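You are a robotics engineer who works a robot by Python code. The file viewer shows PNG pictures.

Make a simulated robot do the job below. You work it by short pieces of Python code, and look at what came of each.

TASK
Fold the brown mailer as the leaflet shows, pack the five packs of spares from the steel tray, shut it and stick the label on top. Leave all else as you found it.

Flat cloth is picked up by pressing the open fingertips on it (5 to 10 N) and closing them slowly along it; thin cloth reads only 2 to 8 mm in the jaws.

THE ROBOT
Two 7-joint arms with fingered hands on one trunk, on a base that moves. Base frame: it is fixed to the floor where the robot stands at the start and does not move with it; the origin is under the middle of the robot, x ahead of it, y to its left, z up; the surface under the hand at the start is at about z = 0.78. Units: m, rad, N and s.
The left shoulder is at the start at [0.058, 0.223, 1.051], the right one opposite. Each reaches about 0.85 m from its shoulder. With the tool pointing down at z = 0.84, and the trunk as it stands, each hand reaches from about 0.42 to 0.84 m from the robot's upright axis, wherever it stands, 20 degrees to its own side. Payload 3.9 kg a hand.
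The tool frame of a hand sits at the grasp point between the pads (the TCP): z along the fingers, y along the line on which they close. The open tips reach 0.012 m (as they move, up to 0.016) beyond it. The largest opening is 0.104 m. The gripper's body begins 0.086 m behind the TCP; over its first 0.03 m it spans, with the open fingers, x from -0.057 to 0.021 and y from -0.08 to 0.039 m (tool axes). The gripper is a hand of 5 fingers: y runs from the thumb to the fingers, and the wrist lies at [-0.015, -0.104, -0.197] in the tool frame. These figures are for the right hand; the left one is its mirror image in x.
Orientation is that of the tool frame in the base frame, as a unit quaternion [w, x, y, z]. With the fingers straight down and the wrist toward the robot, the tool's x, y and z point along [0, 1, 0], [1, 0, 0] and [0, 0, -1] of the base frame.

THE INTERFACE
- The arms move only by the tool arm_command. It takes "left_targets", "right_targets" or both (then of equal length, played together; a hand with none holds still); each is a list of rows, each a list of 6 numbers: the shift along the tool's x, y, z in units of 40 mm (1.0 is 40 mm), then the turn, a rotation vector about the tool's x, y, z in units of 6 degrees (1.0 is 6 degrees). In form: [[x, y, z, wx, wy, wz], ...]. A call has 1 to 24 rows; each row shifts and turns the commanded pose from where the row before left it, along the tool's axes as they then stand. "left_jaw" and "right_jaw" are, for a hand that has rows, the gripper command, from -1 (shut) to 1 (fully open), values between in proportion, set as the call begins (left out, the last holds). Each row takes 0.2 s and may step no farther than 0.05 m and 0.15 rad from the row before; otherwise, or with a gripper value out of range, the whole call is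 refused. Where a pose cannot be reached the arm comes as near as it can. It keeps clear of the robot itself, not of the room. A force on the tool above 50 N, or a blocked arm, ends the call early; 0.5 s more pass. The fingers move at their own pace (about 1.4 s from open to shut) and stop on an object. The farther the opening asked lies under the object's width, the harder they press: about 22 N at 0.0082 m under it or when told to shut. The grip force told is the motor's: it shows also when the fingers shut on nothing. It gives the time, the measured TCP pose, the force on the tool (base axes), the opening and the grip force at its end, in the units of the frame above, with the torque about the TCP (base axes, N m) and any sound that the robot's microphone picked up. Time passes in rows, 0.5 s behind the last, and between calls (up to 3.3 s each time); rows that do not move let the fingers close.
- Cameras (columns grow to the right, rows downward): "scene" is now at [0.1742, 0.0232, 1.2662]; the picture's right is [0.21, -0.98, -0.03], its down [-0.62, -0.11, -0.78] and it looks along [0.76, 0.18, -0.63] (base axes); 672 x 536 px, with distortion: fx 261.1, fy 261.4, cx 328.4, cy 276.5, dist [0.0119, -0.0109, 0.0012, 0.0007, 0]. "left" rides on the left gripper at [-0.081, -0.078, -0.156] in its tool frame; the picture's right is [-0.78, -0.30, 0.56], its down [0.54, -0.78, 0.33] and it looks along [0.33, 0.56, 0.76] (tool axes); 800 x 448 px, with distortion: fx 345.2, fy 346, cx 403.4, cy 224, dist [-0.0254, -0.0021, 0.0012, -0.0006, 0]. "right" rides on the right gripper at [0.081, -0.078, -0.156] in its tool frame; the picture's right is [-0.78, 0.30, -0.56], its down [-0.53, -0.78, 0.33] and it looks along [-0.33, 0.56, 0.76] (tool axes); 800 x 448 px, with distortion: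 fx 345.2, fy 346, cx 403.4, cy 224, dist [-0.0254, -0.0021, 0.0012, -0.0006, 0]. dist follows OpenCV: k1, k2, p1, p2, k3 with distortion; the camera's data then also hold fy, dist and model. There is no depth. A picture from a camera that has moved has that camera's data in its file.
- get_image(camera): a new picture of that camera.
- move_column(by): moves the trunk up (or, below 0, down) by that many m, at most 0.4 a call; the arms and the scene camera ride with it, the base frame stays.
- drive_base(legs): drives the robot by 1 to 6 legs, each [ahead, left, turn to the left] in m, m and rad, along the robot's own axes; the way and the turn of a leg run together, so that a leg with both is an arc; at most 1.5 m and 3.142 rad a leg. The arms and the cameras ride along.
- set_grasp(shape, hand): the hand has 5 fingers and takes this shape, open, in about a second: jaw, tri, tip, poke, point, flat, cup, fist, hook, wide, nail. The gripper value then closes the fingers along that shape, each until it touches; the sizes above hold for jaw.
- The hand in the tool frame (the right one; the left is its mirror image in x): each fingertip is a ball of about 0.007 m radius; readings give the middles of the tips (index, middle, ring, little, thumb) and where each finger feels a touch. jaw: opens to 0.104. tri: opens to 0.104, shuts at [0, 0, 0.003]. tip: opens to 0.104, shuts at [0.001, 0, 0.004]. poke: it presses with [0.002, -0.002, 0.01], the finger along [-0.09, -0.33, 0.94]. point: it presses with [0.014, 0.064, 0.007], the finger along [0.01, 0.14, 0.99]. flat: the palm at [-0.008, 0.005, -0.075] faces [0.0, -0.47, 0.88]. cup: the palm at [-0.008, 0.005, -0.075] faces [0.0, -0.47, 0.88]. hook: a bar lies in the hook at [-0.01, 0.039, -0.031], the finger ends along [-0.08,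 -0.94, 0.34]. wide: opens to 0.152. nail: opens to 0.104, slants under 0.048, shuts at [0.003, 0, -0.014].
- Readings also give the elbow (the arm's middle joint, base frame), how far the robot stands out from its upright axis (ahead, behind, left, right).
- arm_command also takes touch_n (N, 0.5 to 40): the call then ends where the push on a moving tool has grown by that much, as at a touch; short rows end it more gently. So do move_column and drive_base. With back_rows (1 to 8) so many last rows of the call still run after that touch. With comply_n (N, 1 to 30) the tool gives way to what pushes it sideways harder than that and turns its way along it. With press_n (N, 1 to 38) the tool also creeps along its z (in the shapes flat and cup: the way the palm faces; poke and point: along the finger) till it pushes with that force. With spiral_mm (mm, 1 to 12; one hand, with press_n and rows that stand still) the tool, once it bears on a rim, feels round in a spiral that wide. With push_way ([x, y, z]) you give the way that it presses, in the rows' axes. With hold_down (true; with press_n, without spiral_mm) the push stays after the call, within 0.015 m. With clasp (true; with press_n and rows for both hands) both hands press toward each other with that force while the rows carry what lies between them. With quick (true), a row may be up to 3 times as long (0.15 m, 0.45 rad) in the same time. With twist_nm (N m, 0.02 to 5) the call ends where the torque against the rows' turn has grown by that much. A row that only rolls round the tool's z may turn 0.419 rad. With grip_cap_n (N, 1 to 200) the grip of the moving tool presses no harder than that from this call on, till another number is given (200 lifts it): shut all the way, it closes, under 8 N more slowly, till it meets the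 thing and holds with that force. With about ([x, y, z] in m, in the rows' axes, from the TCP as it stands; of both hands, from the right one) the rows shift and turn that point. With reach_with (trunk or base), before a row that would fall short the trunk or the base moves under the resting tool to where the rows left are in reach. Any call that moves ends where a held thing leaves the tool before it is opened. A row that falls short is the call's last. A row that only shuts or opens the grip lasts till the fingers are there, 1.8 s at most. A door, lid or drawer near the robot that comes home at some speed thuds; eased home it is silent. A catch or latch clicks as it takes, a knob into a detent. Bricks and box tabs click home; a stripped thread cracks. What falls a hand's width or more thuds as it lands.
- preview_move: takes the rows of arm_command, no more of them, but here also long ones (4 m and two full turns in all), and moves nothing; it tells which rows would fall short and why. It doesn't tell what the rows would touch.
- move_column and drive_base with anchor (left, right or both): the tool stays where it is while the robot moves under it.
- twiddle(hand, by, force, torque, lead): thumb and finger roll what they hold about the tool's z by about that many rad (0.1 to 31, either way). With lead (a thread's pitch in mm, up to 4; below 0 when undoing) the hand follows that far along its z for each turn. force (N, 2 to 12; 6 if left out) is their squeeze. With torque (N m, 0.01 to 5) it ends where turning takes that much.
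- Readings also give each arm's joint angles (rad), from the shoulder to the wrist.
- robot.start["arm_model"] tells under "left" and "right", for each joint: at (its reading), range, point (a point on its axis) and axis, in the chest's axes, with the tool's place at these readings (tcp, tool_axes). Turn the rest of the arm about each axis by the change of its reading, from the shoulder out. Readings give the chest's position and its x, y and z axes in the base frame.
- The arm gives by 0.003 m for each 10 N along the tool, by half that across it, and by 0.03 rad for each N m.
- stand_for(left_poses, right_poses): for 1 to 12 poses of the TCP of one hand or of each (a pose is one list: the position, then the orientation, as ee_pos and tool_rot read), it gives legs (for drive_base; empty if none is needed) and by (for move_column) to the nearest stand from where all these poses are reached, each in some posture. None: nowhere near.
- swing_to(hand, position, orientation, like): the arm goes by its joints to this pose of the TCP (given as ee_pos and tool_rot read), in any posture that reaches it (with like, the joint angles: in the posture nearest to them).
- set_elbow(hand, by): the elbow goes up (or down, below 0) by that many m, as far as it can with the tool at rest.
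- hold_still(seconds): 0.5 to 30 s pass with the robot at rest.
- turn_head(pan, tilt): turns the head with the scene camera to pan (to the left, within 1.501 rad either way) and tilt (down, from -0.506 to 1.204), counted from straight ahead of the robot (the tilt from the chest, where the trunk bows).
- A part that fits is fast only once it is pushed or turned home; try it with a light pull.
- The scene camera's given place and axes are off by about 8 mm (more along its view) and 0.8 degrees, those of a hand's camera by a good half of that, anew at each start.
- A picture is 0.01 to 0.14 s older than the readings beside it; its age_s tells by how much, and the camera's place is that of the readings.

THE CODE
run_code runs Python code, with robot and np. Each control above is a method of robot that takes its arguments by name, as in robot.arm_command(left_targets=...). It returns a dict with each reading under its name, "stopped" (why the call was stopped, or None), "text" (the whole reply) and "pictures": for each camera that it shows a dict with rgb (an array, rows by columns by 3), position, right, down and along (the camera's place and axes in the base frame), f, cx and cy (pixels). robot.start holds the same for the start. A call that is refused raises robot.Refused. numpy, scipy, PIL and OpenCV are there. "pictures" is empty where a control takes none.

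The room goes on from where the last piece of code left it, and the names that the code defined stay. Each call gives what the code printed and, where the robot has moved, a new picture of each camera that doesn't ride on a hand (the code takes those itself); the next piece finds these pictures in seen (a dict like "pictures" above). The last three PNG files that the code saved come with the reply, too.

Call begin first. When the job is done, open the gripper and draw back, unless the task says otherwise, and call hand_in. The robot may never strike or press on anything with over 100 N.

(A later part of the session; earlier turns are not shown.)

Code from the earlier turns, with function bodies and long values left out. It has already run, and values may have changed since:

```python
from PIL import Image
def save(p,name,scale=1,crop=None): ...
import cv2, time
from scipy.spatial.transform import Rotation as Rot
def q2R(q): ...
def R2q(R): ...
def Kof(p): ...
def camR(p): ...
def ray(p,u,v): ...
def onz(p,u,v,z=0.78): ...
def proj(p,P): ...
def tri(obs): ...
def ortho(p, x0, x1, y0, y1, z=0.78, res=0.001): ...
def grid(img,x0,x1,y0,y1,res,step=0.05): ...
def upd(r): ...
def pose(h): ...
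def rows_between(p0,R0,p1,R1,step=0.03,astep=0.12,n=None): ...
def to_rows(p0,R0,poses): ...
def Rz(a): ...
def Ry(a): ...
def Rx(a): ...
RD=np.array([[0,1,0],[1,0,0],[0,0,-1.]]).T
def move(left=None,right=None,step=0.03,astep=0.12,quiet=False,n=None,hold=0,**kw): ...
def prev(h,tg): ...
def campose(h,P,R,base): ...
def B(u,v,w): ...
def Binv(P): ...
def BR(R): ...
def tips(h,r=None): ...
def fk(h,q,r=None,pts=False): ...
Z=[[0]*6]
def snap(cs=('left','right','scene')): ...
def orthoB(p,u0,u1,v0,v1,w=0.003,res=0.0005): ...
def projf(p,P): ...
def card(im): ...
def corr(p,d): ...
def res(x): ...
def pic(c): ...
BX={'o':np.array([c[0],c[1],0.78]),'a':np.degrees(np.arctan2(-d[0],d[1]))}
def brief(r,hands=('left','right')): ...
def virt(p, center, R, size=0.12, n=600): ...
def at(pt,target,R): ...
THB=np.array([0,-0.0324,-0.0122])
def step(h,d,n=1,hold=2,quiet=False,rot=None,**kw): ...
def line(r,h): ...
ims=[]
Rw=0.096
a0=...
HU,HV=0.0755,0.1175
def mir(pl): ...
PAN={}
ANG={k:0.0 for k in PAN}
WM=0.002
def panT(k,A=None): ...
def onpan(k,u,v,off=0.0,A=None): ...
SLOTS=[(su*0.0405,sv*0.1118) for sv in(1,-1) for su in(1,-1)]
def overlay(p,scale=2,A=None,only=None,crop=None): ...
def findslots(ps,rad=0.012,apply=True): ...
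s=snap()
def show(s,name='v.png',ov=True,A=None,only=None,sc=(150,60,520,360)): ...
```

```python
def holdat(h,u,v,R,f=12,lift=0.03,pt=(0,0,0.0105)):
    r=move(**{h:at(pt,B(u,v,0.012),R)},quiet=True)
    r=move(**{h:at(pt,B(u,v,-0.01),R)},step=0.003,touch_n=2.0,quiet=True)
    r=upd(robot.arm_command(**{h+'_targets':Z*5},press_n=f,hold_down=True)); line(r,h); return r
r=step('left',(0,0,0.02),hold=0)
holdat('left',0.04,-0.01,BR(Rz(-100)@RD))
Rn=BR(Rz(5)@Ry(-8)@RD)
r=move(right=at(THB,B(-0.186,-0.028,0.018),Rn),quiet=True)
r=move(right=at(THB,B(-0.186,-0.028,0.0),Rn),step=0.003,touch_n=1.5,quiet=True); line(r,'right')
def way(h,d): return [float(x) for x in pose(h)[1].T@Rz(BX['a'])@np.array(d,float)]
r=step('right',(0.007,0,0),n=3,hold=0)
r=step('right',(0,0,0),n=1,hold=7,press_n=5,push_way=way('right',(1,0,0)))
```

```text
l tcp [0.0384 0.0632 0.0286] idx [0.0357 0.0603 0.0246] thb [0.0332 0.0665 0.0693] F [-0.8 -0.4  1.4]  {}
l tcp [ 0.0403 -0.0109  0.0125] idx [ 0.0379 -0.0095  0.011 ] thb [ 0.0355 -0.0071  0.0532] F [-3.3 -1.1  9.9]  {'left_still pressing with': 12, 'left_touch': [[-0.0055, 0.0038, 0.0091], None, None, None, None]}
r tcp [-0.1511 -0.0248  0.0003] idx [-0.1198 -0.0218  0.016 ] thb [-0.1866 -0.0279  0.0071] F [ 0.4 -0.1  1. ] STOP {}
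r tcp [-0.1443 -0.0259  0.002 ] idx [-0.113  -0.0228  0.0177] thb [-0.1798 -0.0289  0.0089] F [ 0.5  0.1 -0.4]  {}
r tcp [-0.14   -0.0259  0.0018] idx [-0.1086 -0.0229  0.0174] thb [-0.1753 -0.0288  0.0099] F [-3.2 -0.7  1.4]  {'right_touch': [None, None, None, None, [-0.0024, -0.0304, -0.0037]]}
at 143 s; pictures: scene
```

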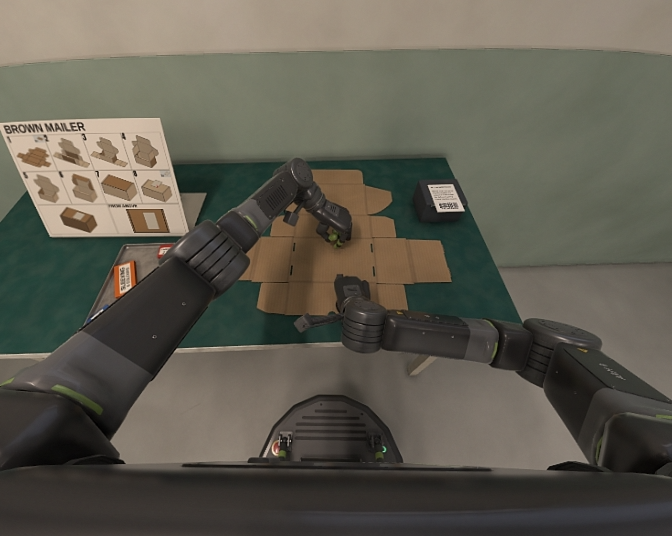

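```python
r=step('right',(0,0,-0.0012),n=1,hold=3,press_n=5,push_way=way('right',(1,0,0)))
ims=[];a0=0
for a in(3,6,10,15):
    d=(Rw*(np.cos(np.radians(a0))-np.cos(np.radians(a))),0,Rw*(np.sin(np.radians(a))-np.sin(np.radians(a0)))); a0=a
    r=step('right',d,n=4,hold=2,press_n=5,push_way=way('right',(1,0,0)))
    ims.append(pic('right')['rgb'][0:448,0:560])
    if 'right_touch' not in r: break
while len(ims)<4: ims.append(ims[-1]*0)
Image.fromarray(np.vstack([np.hstack(ims[:2]),np.hstack(ims[2:])])).save('v.png')
```

```text
r tcp [-0.1412 -0.0247  0.0002] idx [-0.1099 -0.0217  0.0158] thb [-0.1768 -0.0262  0.0085] F [-6.3 -1.1  2.4]  {'right_touch': [None, None, None, None, [-0.0024, -0.029, -0.004]]}
r tcp [-0.1406 -0.026   0.0042] idx [-0.1093 -0.0229  0.0199] thb [-0.1771 -0.0255  0.0111] F [-4.6 -1.8 -0.1]  {'right_touch': [None, None, None, None, [0.0002, -0.0303, -0.0041]]}
r tcp [-0.1399 -0.0249  0.0079] idx [-0.1086 -0.0219  0.0236] thb [-0.1764 -0.0244  0.0148] F [-4.5  0.3 -0.4]  {'right_touch': [None, None, None, None, [-0.0015, -0.0306, -0.0023]]}
r tcp [-0.1319 -0.0244  0.016 ] idx [-0.1006 -0.0214  0.0317] thb [-0.1672 -0.0269  0.0232] F [-0.   0.3  0. ]  {}
at 149 s; pictures: scene, v.png
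```

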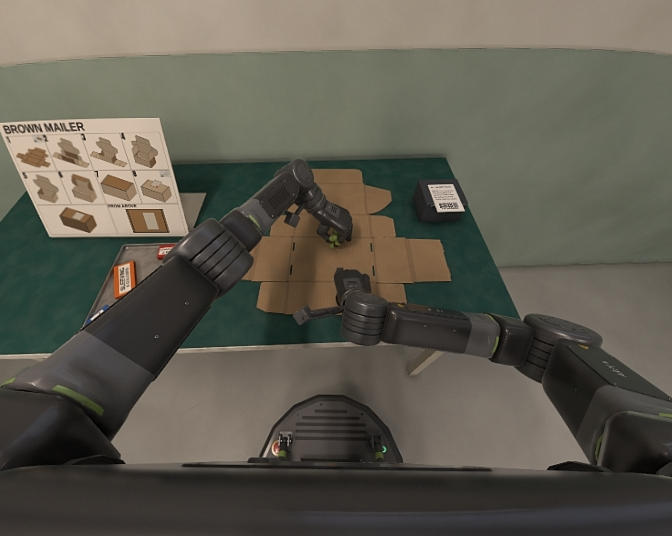

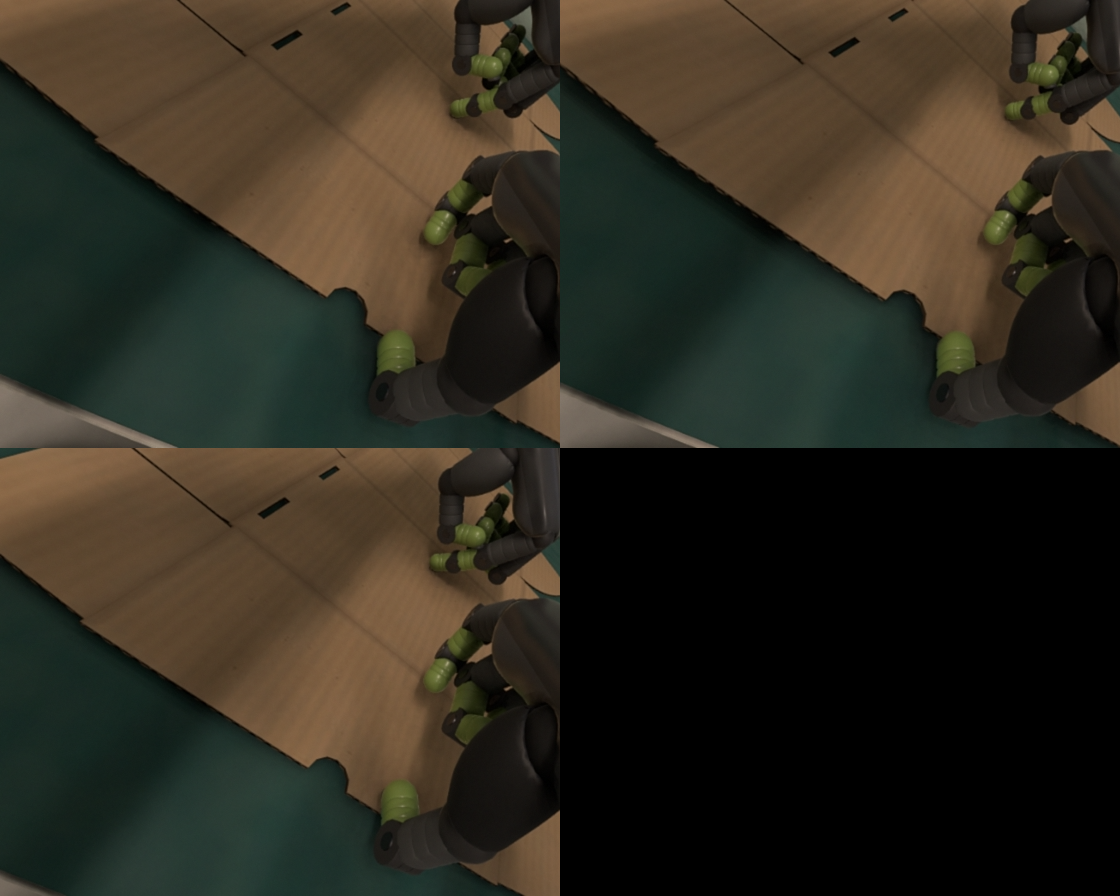

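```python
r=step('right',(-0.03,0,0.0),n=3,hold=1)
s=snap(); findslots(s.values()); show(s,only=['base','front','efL','efR'])
```

```text
r tcp [-0.162  -0.0255  0.016 ] idx [-0.1307 -0.0225  0.0317] thb [-0.1973 -0.028   0.0232] F [ 0.4 -0.  -0.1]  {}
left (-0.0405, -0.1118) [-0.039  -0.1108] 0.97
right (0.0405, 0.1118) [0.0415 0.1133] 0.97
right (-0.0405, 0.1118) [-0.0385  0.1133] 0.98
scene (0.0405, 0.1118) [0.043  0.1123] 0.96
scene (-0.0405, 0.1118) [-0.0375  0.1123] 0.98
scene (0.0405, -0.1118) [ 0.044  -0.1108] 0.96
scene (-0.0405, -0.1118) [-0.0375 -0.1113] 0.98
shift [0.0024 0.0009] turn 0.13 res 0.0012
at 150 s; pictures: scene, s_v.png, v.png
```

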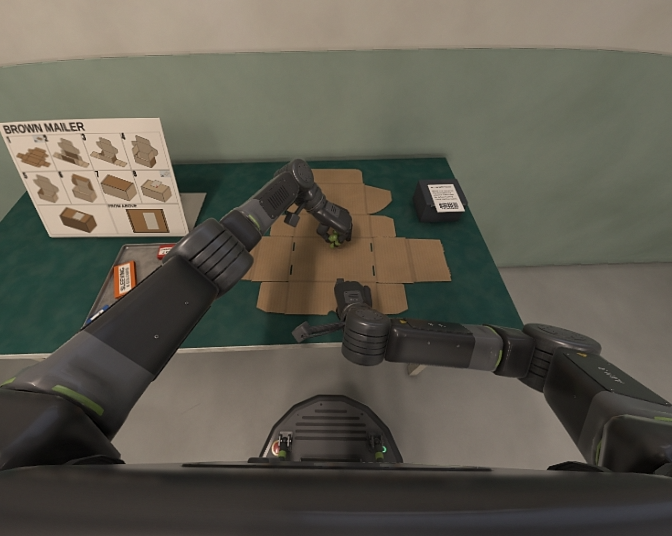

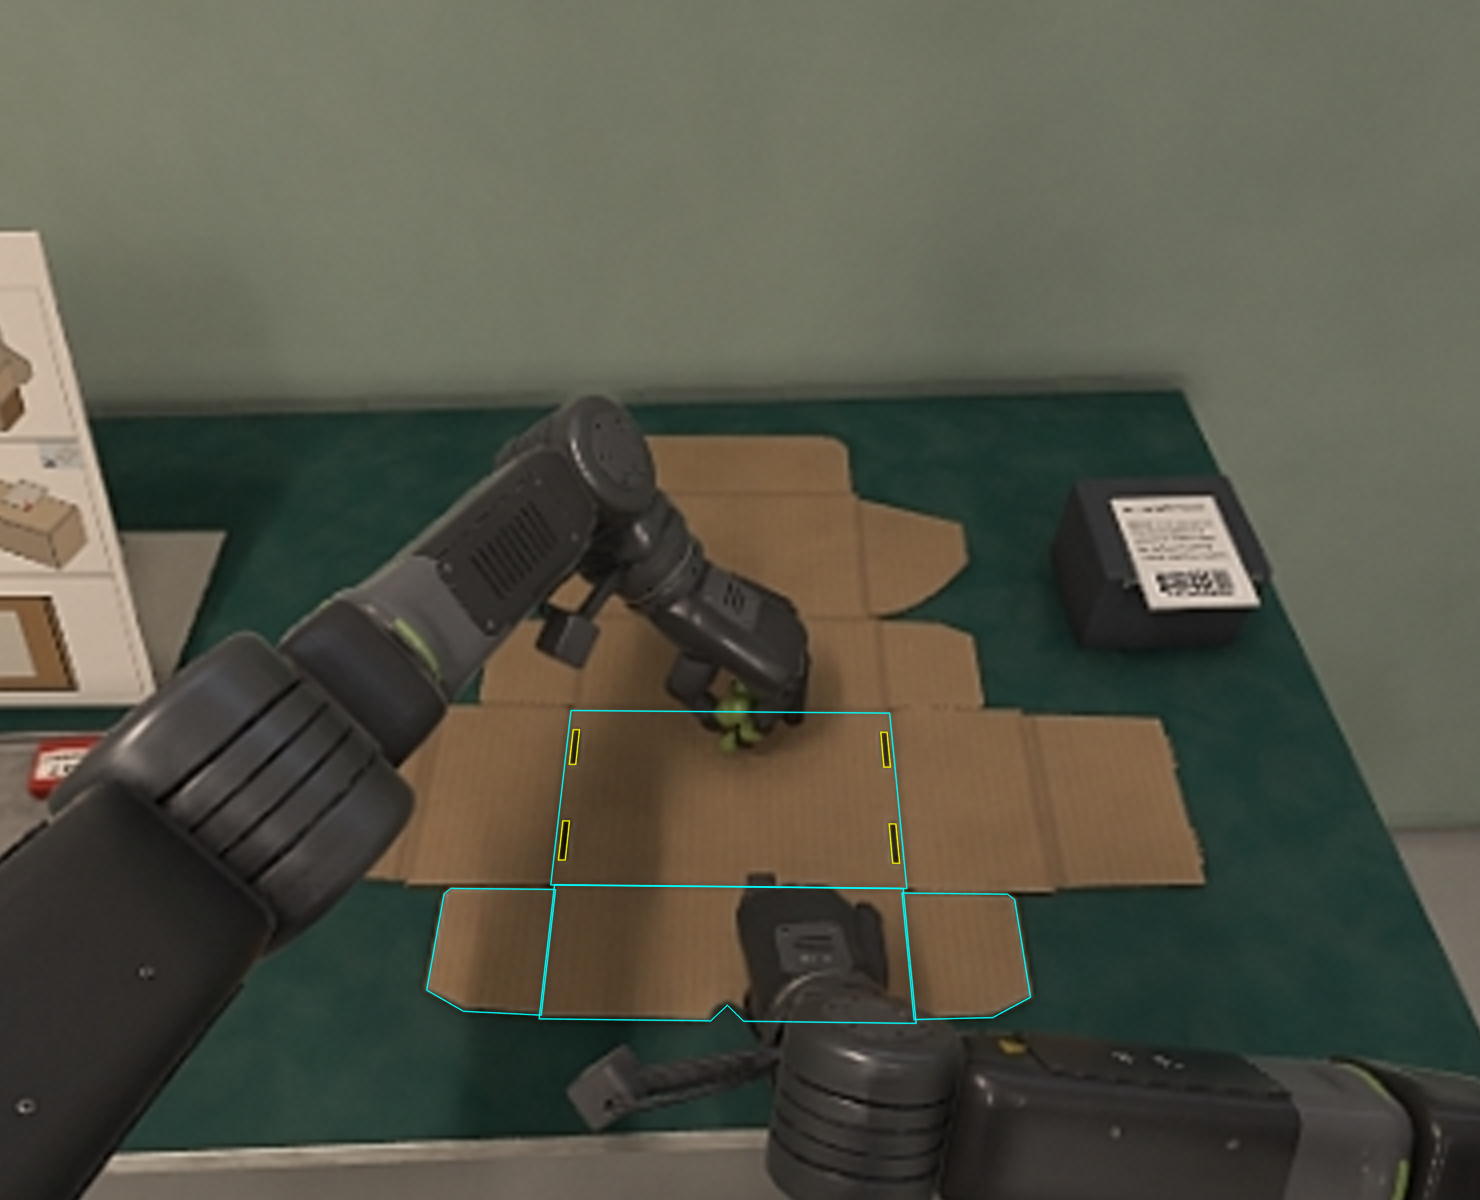

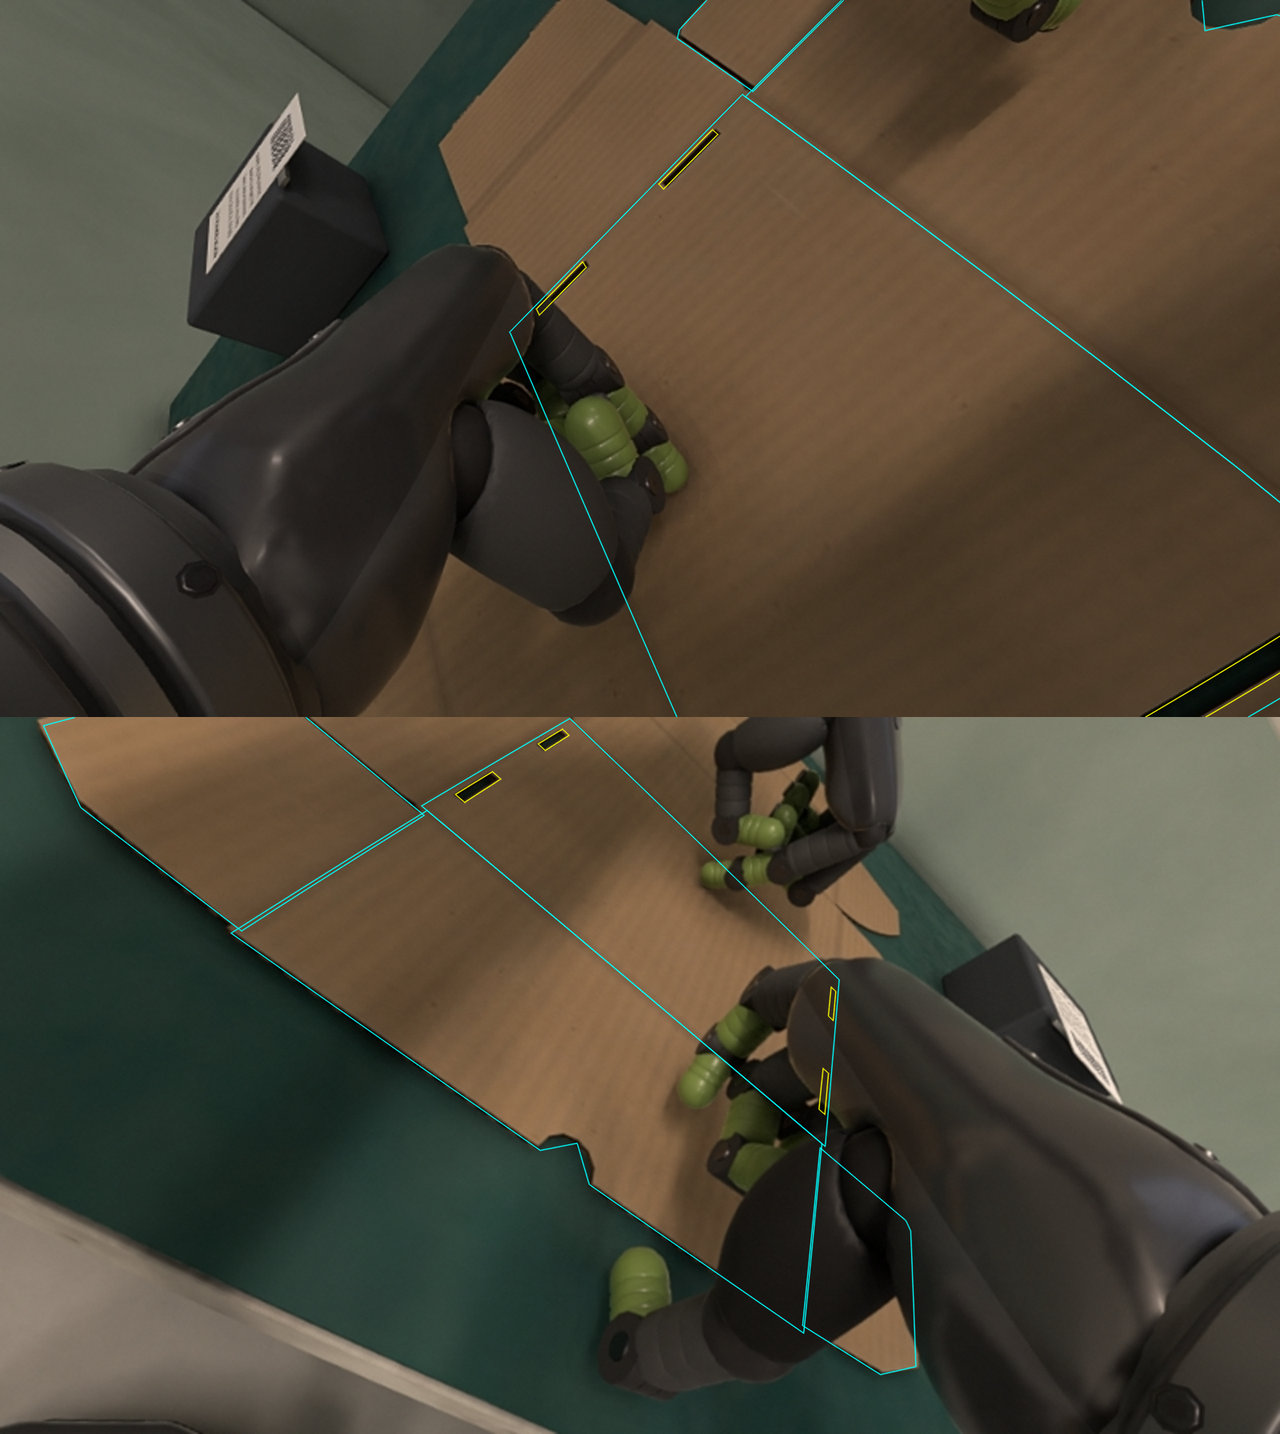

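```python
r=upd(robot.arm_command(right_targets=Z*2,right_jaw=-0.1)); print(r['right_fingertips'])
THB=np.array([0,-0.031,-0.0145]); Rn=BR(Rz(0)@Ry(-4)@RD)
r=move(right=at(THB,B(-0.186,-0.028,0.016),Rn),quiet=True)
r=move(right=at(THB,B(-0.186,-0.028,0.0),Rn),step=0.003,touch_n=2,quiet=True); line(r,'right')
r=step('right',(0.007,0,0),n=3,hold=2,press_n=2.5)
for i in range(4):
    r=step('right',(0.002,0,0),n=1,hold=3,press_n=2.5)
    if (Rz(-BX['a'])@np.array(r['right_mean force']))[0]<-4.5: break
save(pic('right'),'v.png',4,(280,230,520,420))
```

```text
[[0.0009, 0.0298, -0.0131], [-0.0091, -0.0037, -0.0468], [-0.0247, -0.0073, -0.0554], [-0.0358, -0.0085, -0.0616], [0.0008, -0.0315, -0.0149]]
r tcp [-0.1543 -0.0271 -0.0049] idx [-0.1255 -0.0261  0.0103] thb [-0.1868 -0.0263  0.0077] F [-0.2 -0.4  0.4] STOP {}
r tcp [-0.1467 -0.0273 -0.0036] idx [-0.1178 -0.0263  0.0115] thb [-0.1791 -0.0265  0.0091] F [-0.7  0.1  1.8]  {'right_touch': [None, None, None, None, [-0.0025, -0.0256, -0.0058]]}
r tcp [-0.1458 -0.0282 -0.0042] idx [-0.1169 -0.0272  0.0109] thb [-0.1782 -0.0274  0.0085] F [-0.8 -0.3  2.7]  {'right_touch': [None, None, None, None, [-0.002, -0.0259, -0.007]]}
r tcp [-0.1441 -0.027  -0.0037] idx [-0.1152 -0.0261  0.0114] thb [-0.1772 -0.0263  0.0079] F [-1.6  0.4  2.4]  {'right_touch': [None, None, None, None, [-0.001, -0.0264, -0.008]]}
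r tcp [-0.1439 -0.0274 -0.0038] idx [-0.115  -0.0264  0.0113] thb [-0.177  -0.0267  0.0079] F [-5.5 -0.3  2.5]  {'right_touch': [None, None, None, None, [-0.0014, -0.0271, -0.0065]]}
at 159 s; pictures: scene, v.png
```

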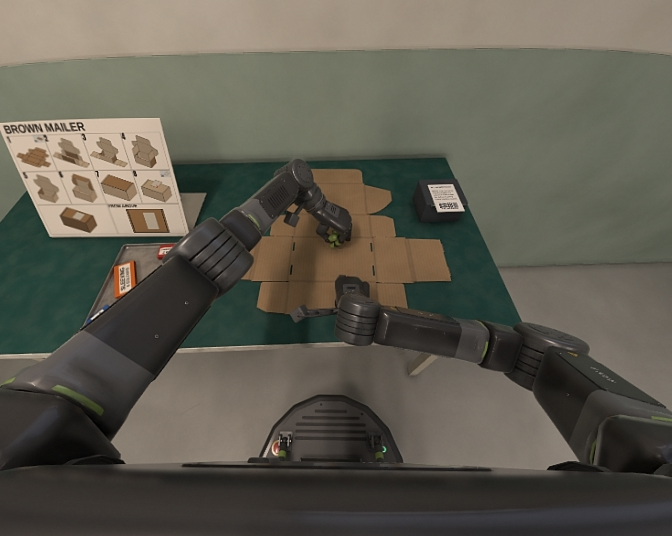

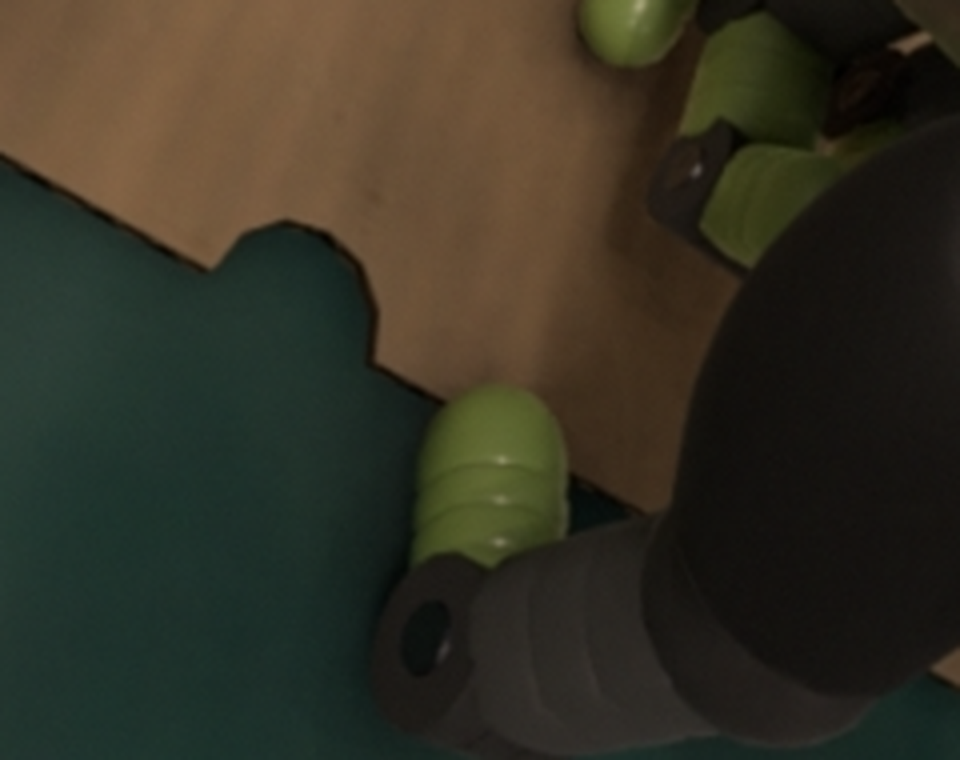

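```python
def relpath(h,offs,rots=None,hold=0,quiet=False,**kw):
    P,R=pose(h); M=Rz(BX['a'])
    ps=[(P+M@np.array(o,float),R if rots is None else M@rots[i]@M.T@R) for i,o in enumerate(offs)]
    r=upd(robot.arm_command(**{h+'_targets':to_rows(P,R,ps)+Z*hold},**kw))
    if not quiet: line(r,h)
    return r
an=np.radians([3,7,12,17,23,29,35])
r=relpath('right',[(Rw*(1-np.cos(a))+0.0005,0,Rw*np.sin(a)) for a in an],press_n=4,push_way=way('right',(1,0,0)))
s=snap(); ANG['front']=35; show(s,only=['base','front','efL','efR'])
```

```text
r tcp [-0.1245 -0.0277  0.0503] idx [-0.0956 -0.0267  0.0654] thb [-0.1564 -0.0271  0.0634] F [ 0.2 -1.  -0.6]  {}
at 160 s; pictures: scene, s_v.png, v.png
```

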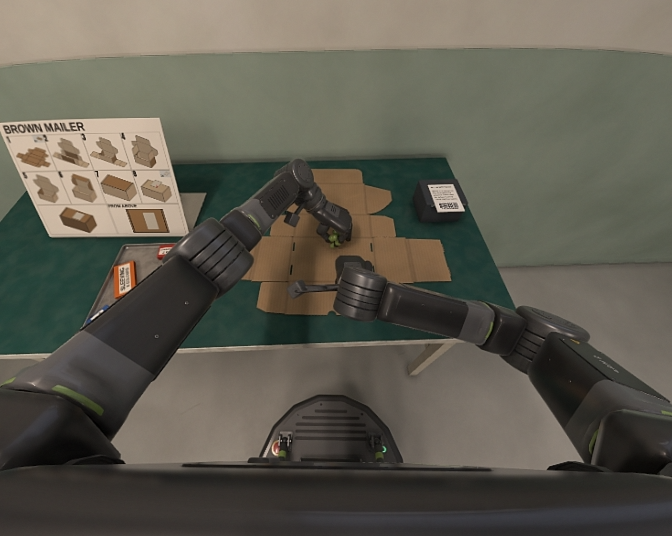

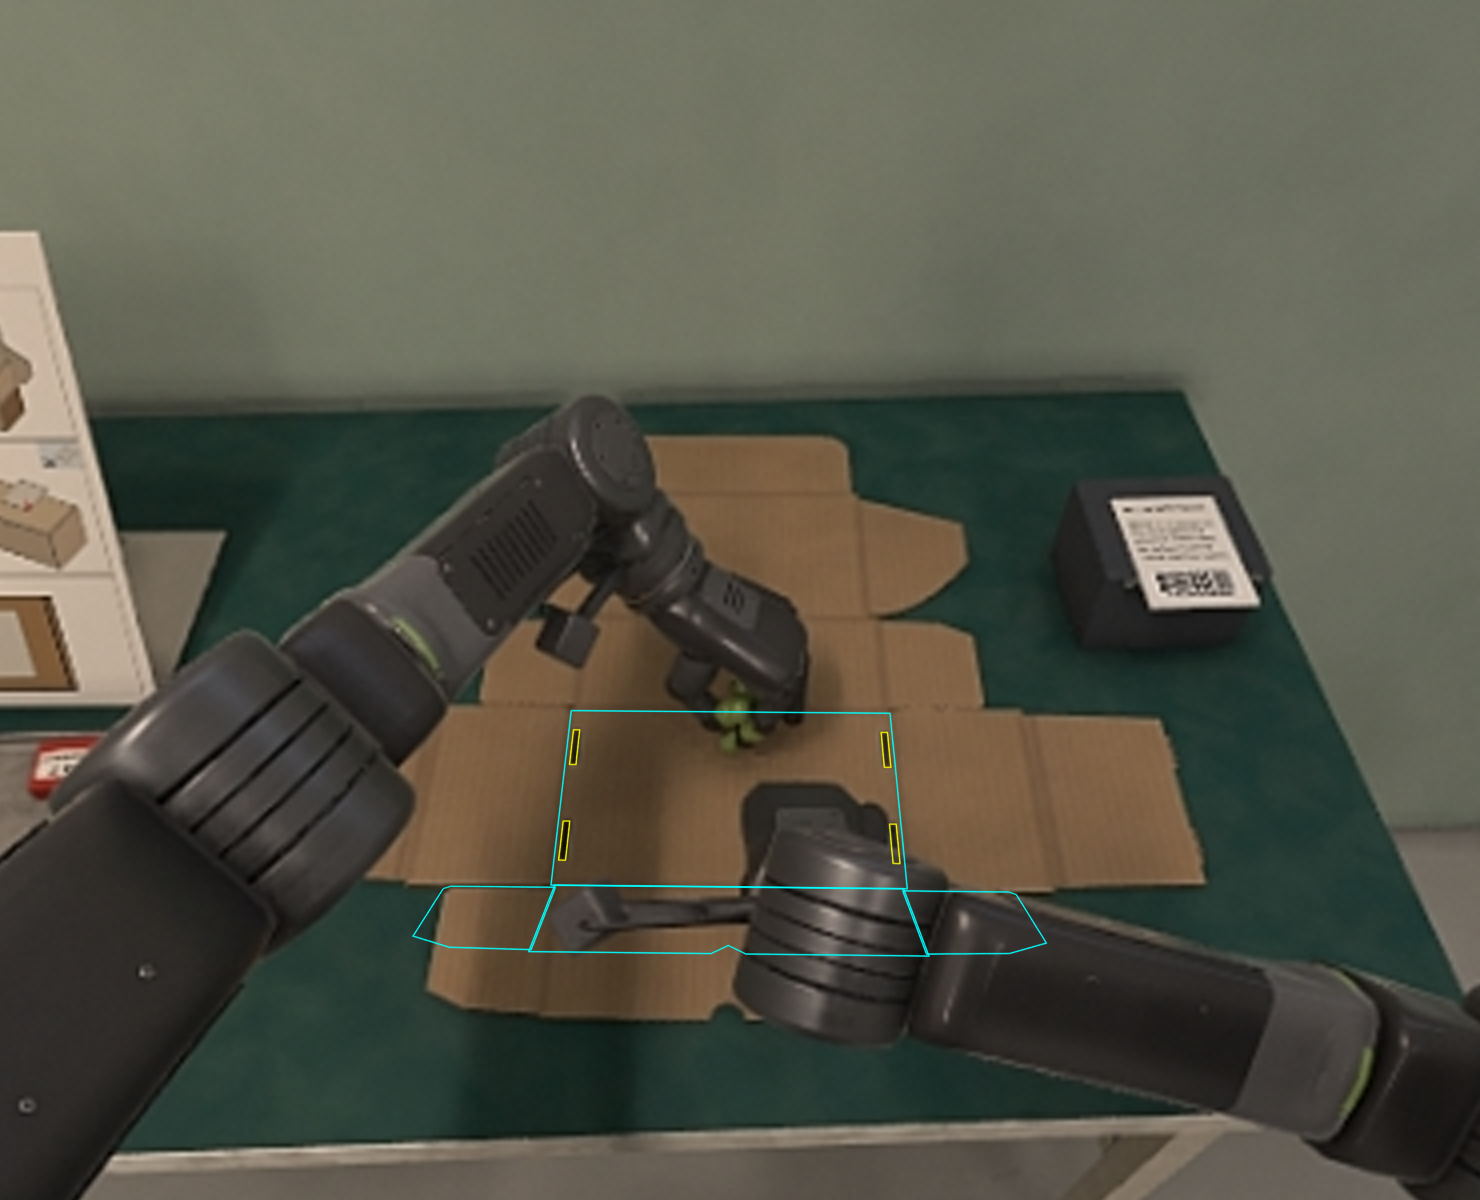

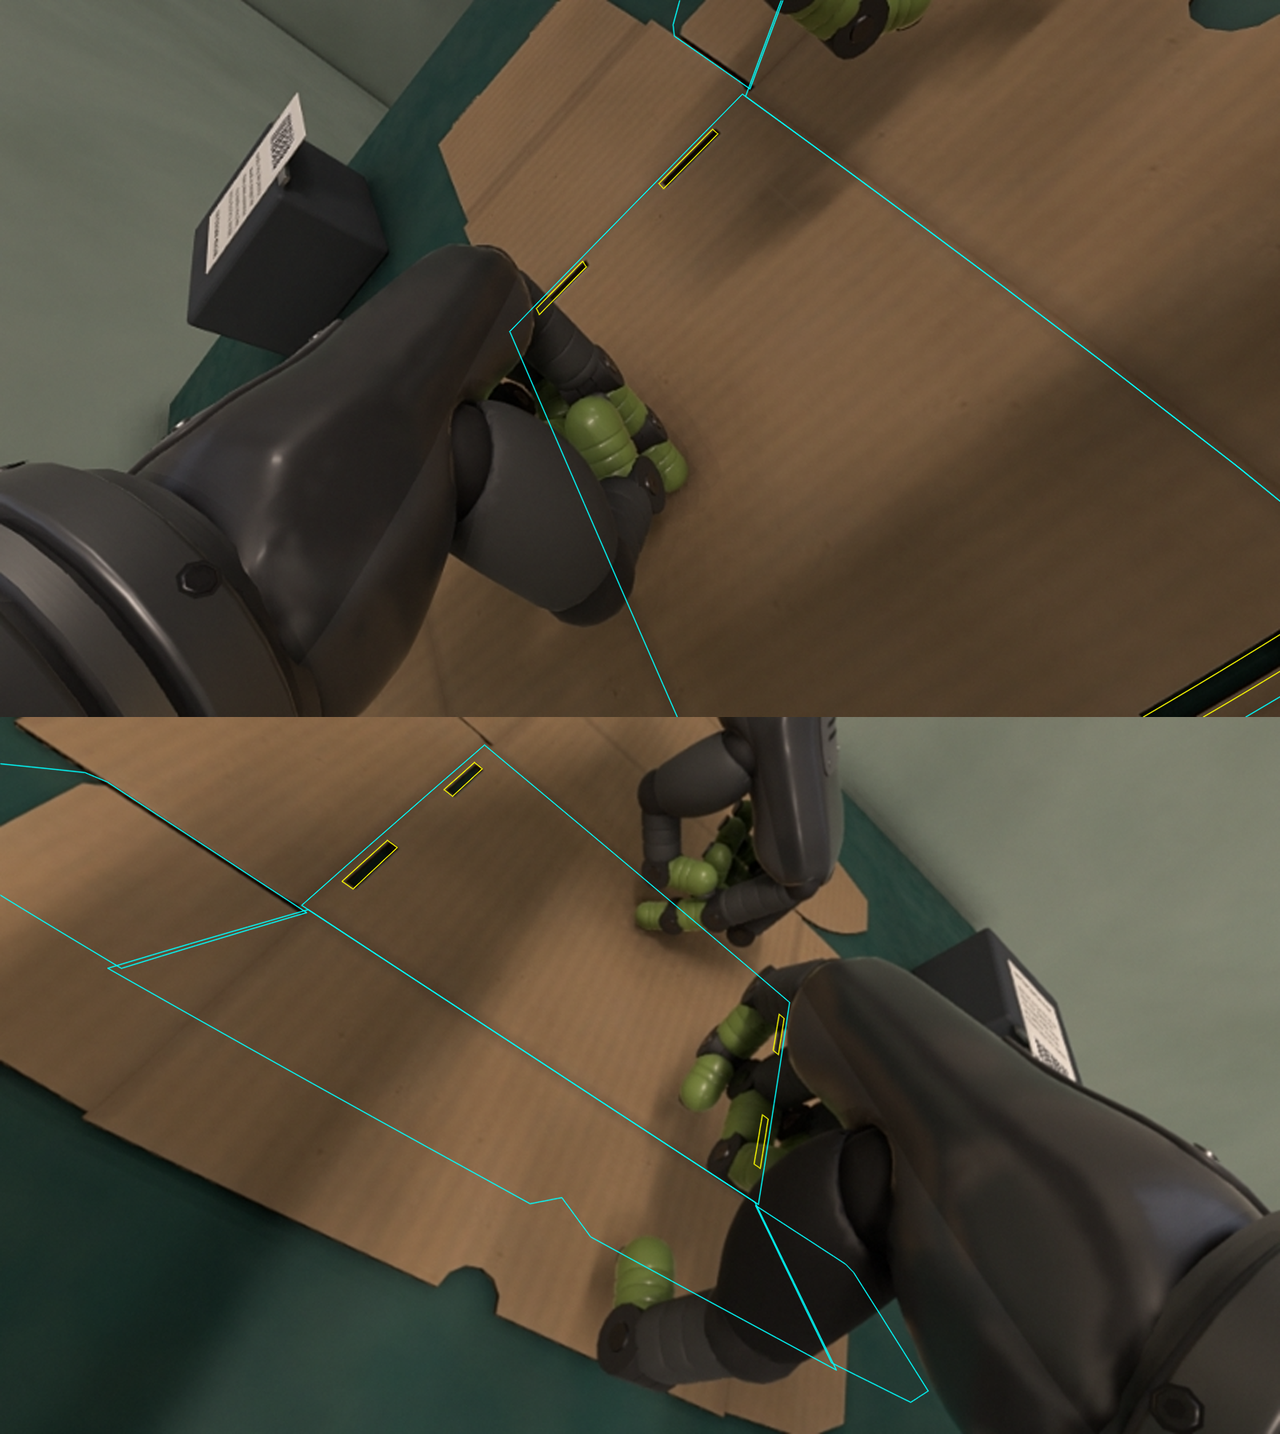

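```python
from scipy.ndimage import map_coordinates
def free_pts(k,n=12):
    par,hp,od,pl=PAN[k]; out=[]
    for i in range(len(pl)):
        a,b_=np.array(pl[i]),np.array(pl[(i+1)%len(pl)])
        if par and abs((a-hp)@od)<1e-6 and abs((b_-hp)@od)<1e-6: continue
        L=np.linalg.norm(b_-a); m=max(1,int(L/0.005))
        for t in (np.arange(m)+.5)/m: out.append((a+(b_-a)*t,(b_-a)/L))
    return out
def edgescore(ps,panels,A):
    tot=0
    for p in ps:
        if 'gx' not in p:
            g=cv2.GaussianBlur(np.log(p['rgb'][...,0].astype('f4')+25),(0,0),0.8)
            p['gx']=cv2.Sobel(g,cv2.CV_32F,1,0)/8; p['gy']=cv2.Sobel(g,cv2.CV_32F,0,1)/8
        for k in panels:
            R,t=panT(k,A); fp=FP[k]
            P=(np.c_[fp[0],np.full(len(fp[0]),WM+0.0007)]@R.T+t)@Rz(BX['a']).T+BX['o']; D=np.c_[fp[1],np.zeros(len(fp[1]))]@R.T@Rz(BX['a']).T
            uv,ok=projf(p,P); uv2,_=projf(p,P+0.001*D); d=uv2-uv; d/=np.linalg.norm(d,axis=1)[:,None]+1e-9
            gx=map_coordinates(p['gx'],uv[:,::-1].T,order=1); gy=map_coordinates(p['gy'],uv[:,::-1].T,order=1)
            v=np.abs(gx*d[:,1]-gy*d[:,0])-np.abs(gx*d[:,0]+gy*d[:,1])
            tot+=np.sqrt(np.clip(v,0,0.15))[ok].sum()
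    return tot
FP={k:(np.array([a for a,b_ in free_pts(k)]),np.array([b_ for a,b_ in free_pts(k)])) for k in PAN}
def fitang(ps,k,lo,hi,panels=None,st=0.5,apply=True):
    ps=list(ps.values()) if isinstance(ps,dict) else ps
    an=np.arange(lo,hi+st,st); sc=[edgescore(ps,panels or [k],dict(ANG,**{k:a})) for a in an]
    i=int(np.argmax(sc)); print(k,'->',an[i],'score %.1f median %.1f'%(sc[i],np.median(sc)))
    if apply: ANG[k]=float(an[i])
    return an[i]
findslots(s.values())
for c in s: fitang([s[c]],'front',-3,40,['front','efL','efR'])
```

```text
left (-0.0405, -0.1118) [-0.042  -0.1113] 0.96
right (0.0405, 0.1118) [0.041  0.1113] 0.98
right (-0.0405, 0.1118) [-0.0395  0.1113] 0.99
scene (0.0405, 0.1118) [0.041  0.1113] 0.95
scene (-0.0405, 0.1118) [-0.0395  0.1118] 0.97
scene (0.0405, -0.1118) [ 0.041  -0.1118] 0.96
shift [ 0.0001 -0.0002] turn -0.31 res 0.001
front -> -1.5 score 7.3 median 5.4
front -> 1.0 score 29.1 median 8.8
front -> -2.0 score 30.4 median 14.1
at 160 s; pictures: none, as the robot has not moved
```

```python
ANG['front']=0
r=move(right=(B(-0.10,-0.28,0.15),BR(Rz(30)@RD)),quiet=True)
p=pic('scene')
bb2=(-0.35,0.5,-0.6,0.75)
Image.fromarray(grid(orthoB(p,*bb2,w=0.0007,res=0.001),*bb2,0.001)).save('o.png')
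```

```text
at 163 s; pictures: scene, o.png
```

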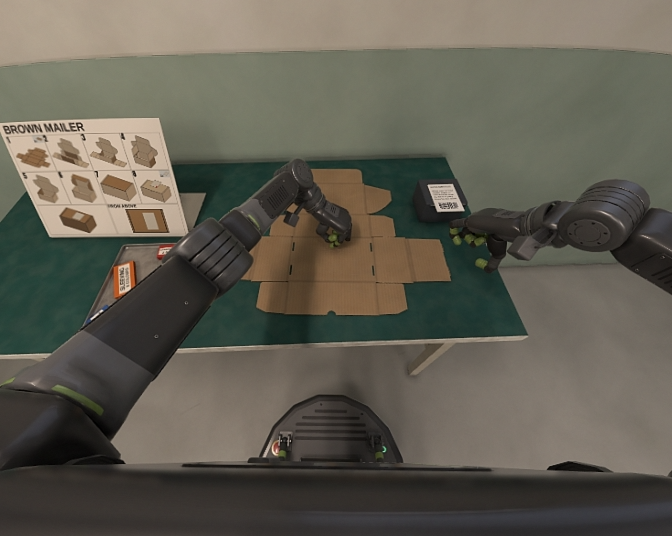

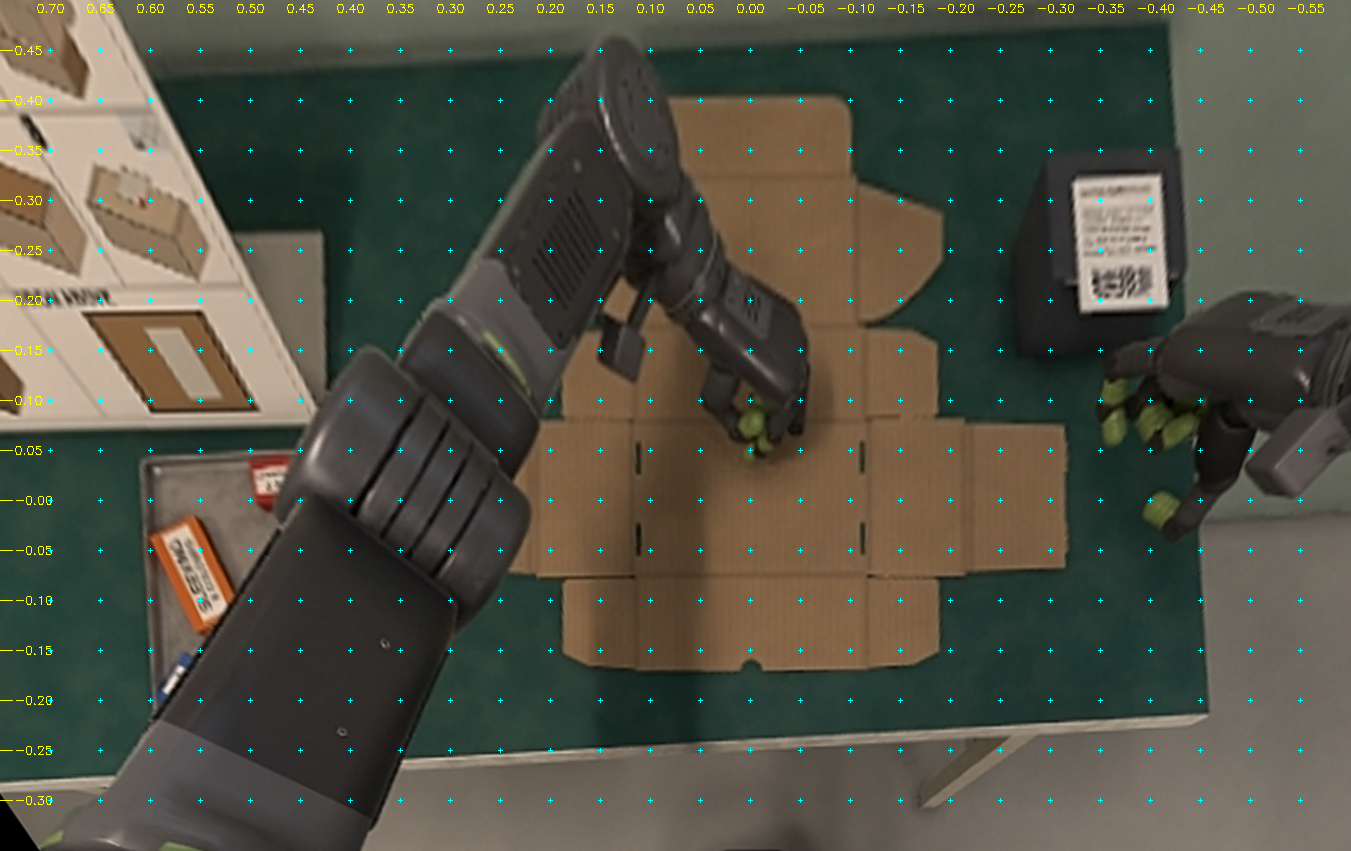

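```python
TB={'o':B(-0.241,0,0),'a':BX['a']+3.1}
def Tinv(P): return Rz(-TB['a'])@(np.array(P,float)-TB['o'])
def T_(u,v,w): return TB['o']+Rz(TB['a'])@np.array([u,v,w],float)
r=step('left',(0,0,0),hold=4,press_n=6)
p0=pose('left')[0]
r=step('left',(-0.14,0,0),n=16,hold=2,press_n=6,hold_down=True)
BX['o']=BX['o']+(pose('left')[0]-p0)*[1,1,0]
s=snap(); findslots(s.values(),rad=0.02); show(s)
```

```text
l tcp [ 0.04   -0.0092  0.0101] idx [ 0.0371 -0.0007  0.0112] thb [ 0.0349 -0.0059  0.0508] F [-0.3  0.   8.2]  {'left_touch': [[-0.0068, -0.0072, 0.0071], None, None, None, None]}
l tcp [-0.0978 -0.0093  0.0096] idx [-0.1     0.0018  0.0114] thb [-0.1031 -0.0058  0.0503] F [ 3.2 -0.6  9. ]  {'left_still pressing with': 6, 'left_touch': [[-0.0068, -0.0091, 0.0069], None, None, None, None]}
left (0.0405, -0.1118) [ 0.0205 -0.1173] 0.69
right (0.0405, -0.1118) [ 0.021  -0.1158] 0.7
scene (0.0405, -0.1118) [ 0.0205 -0.1158] 0.76
too few
at 168 s; pictures: scene, s_v.png, v.png
```

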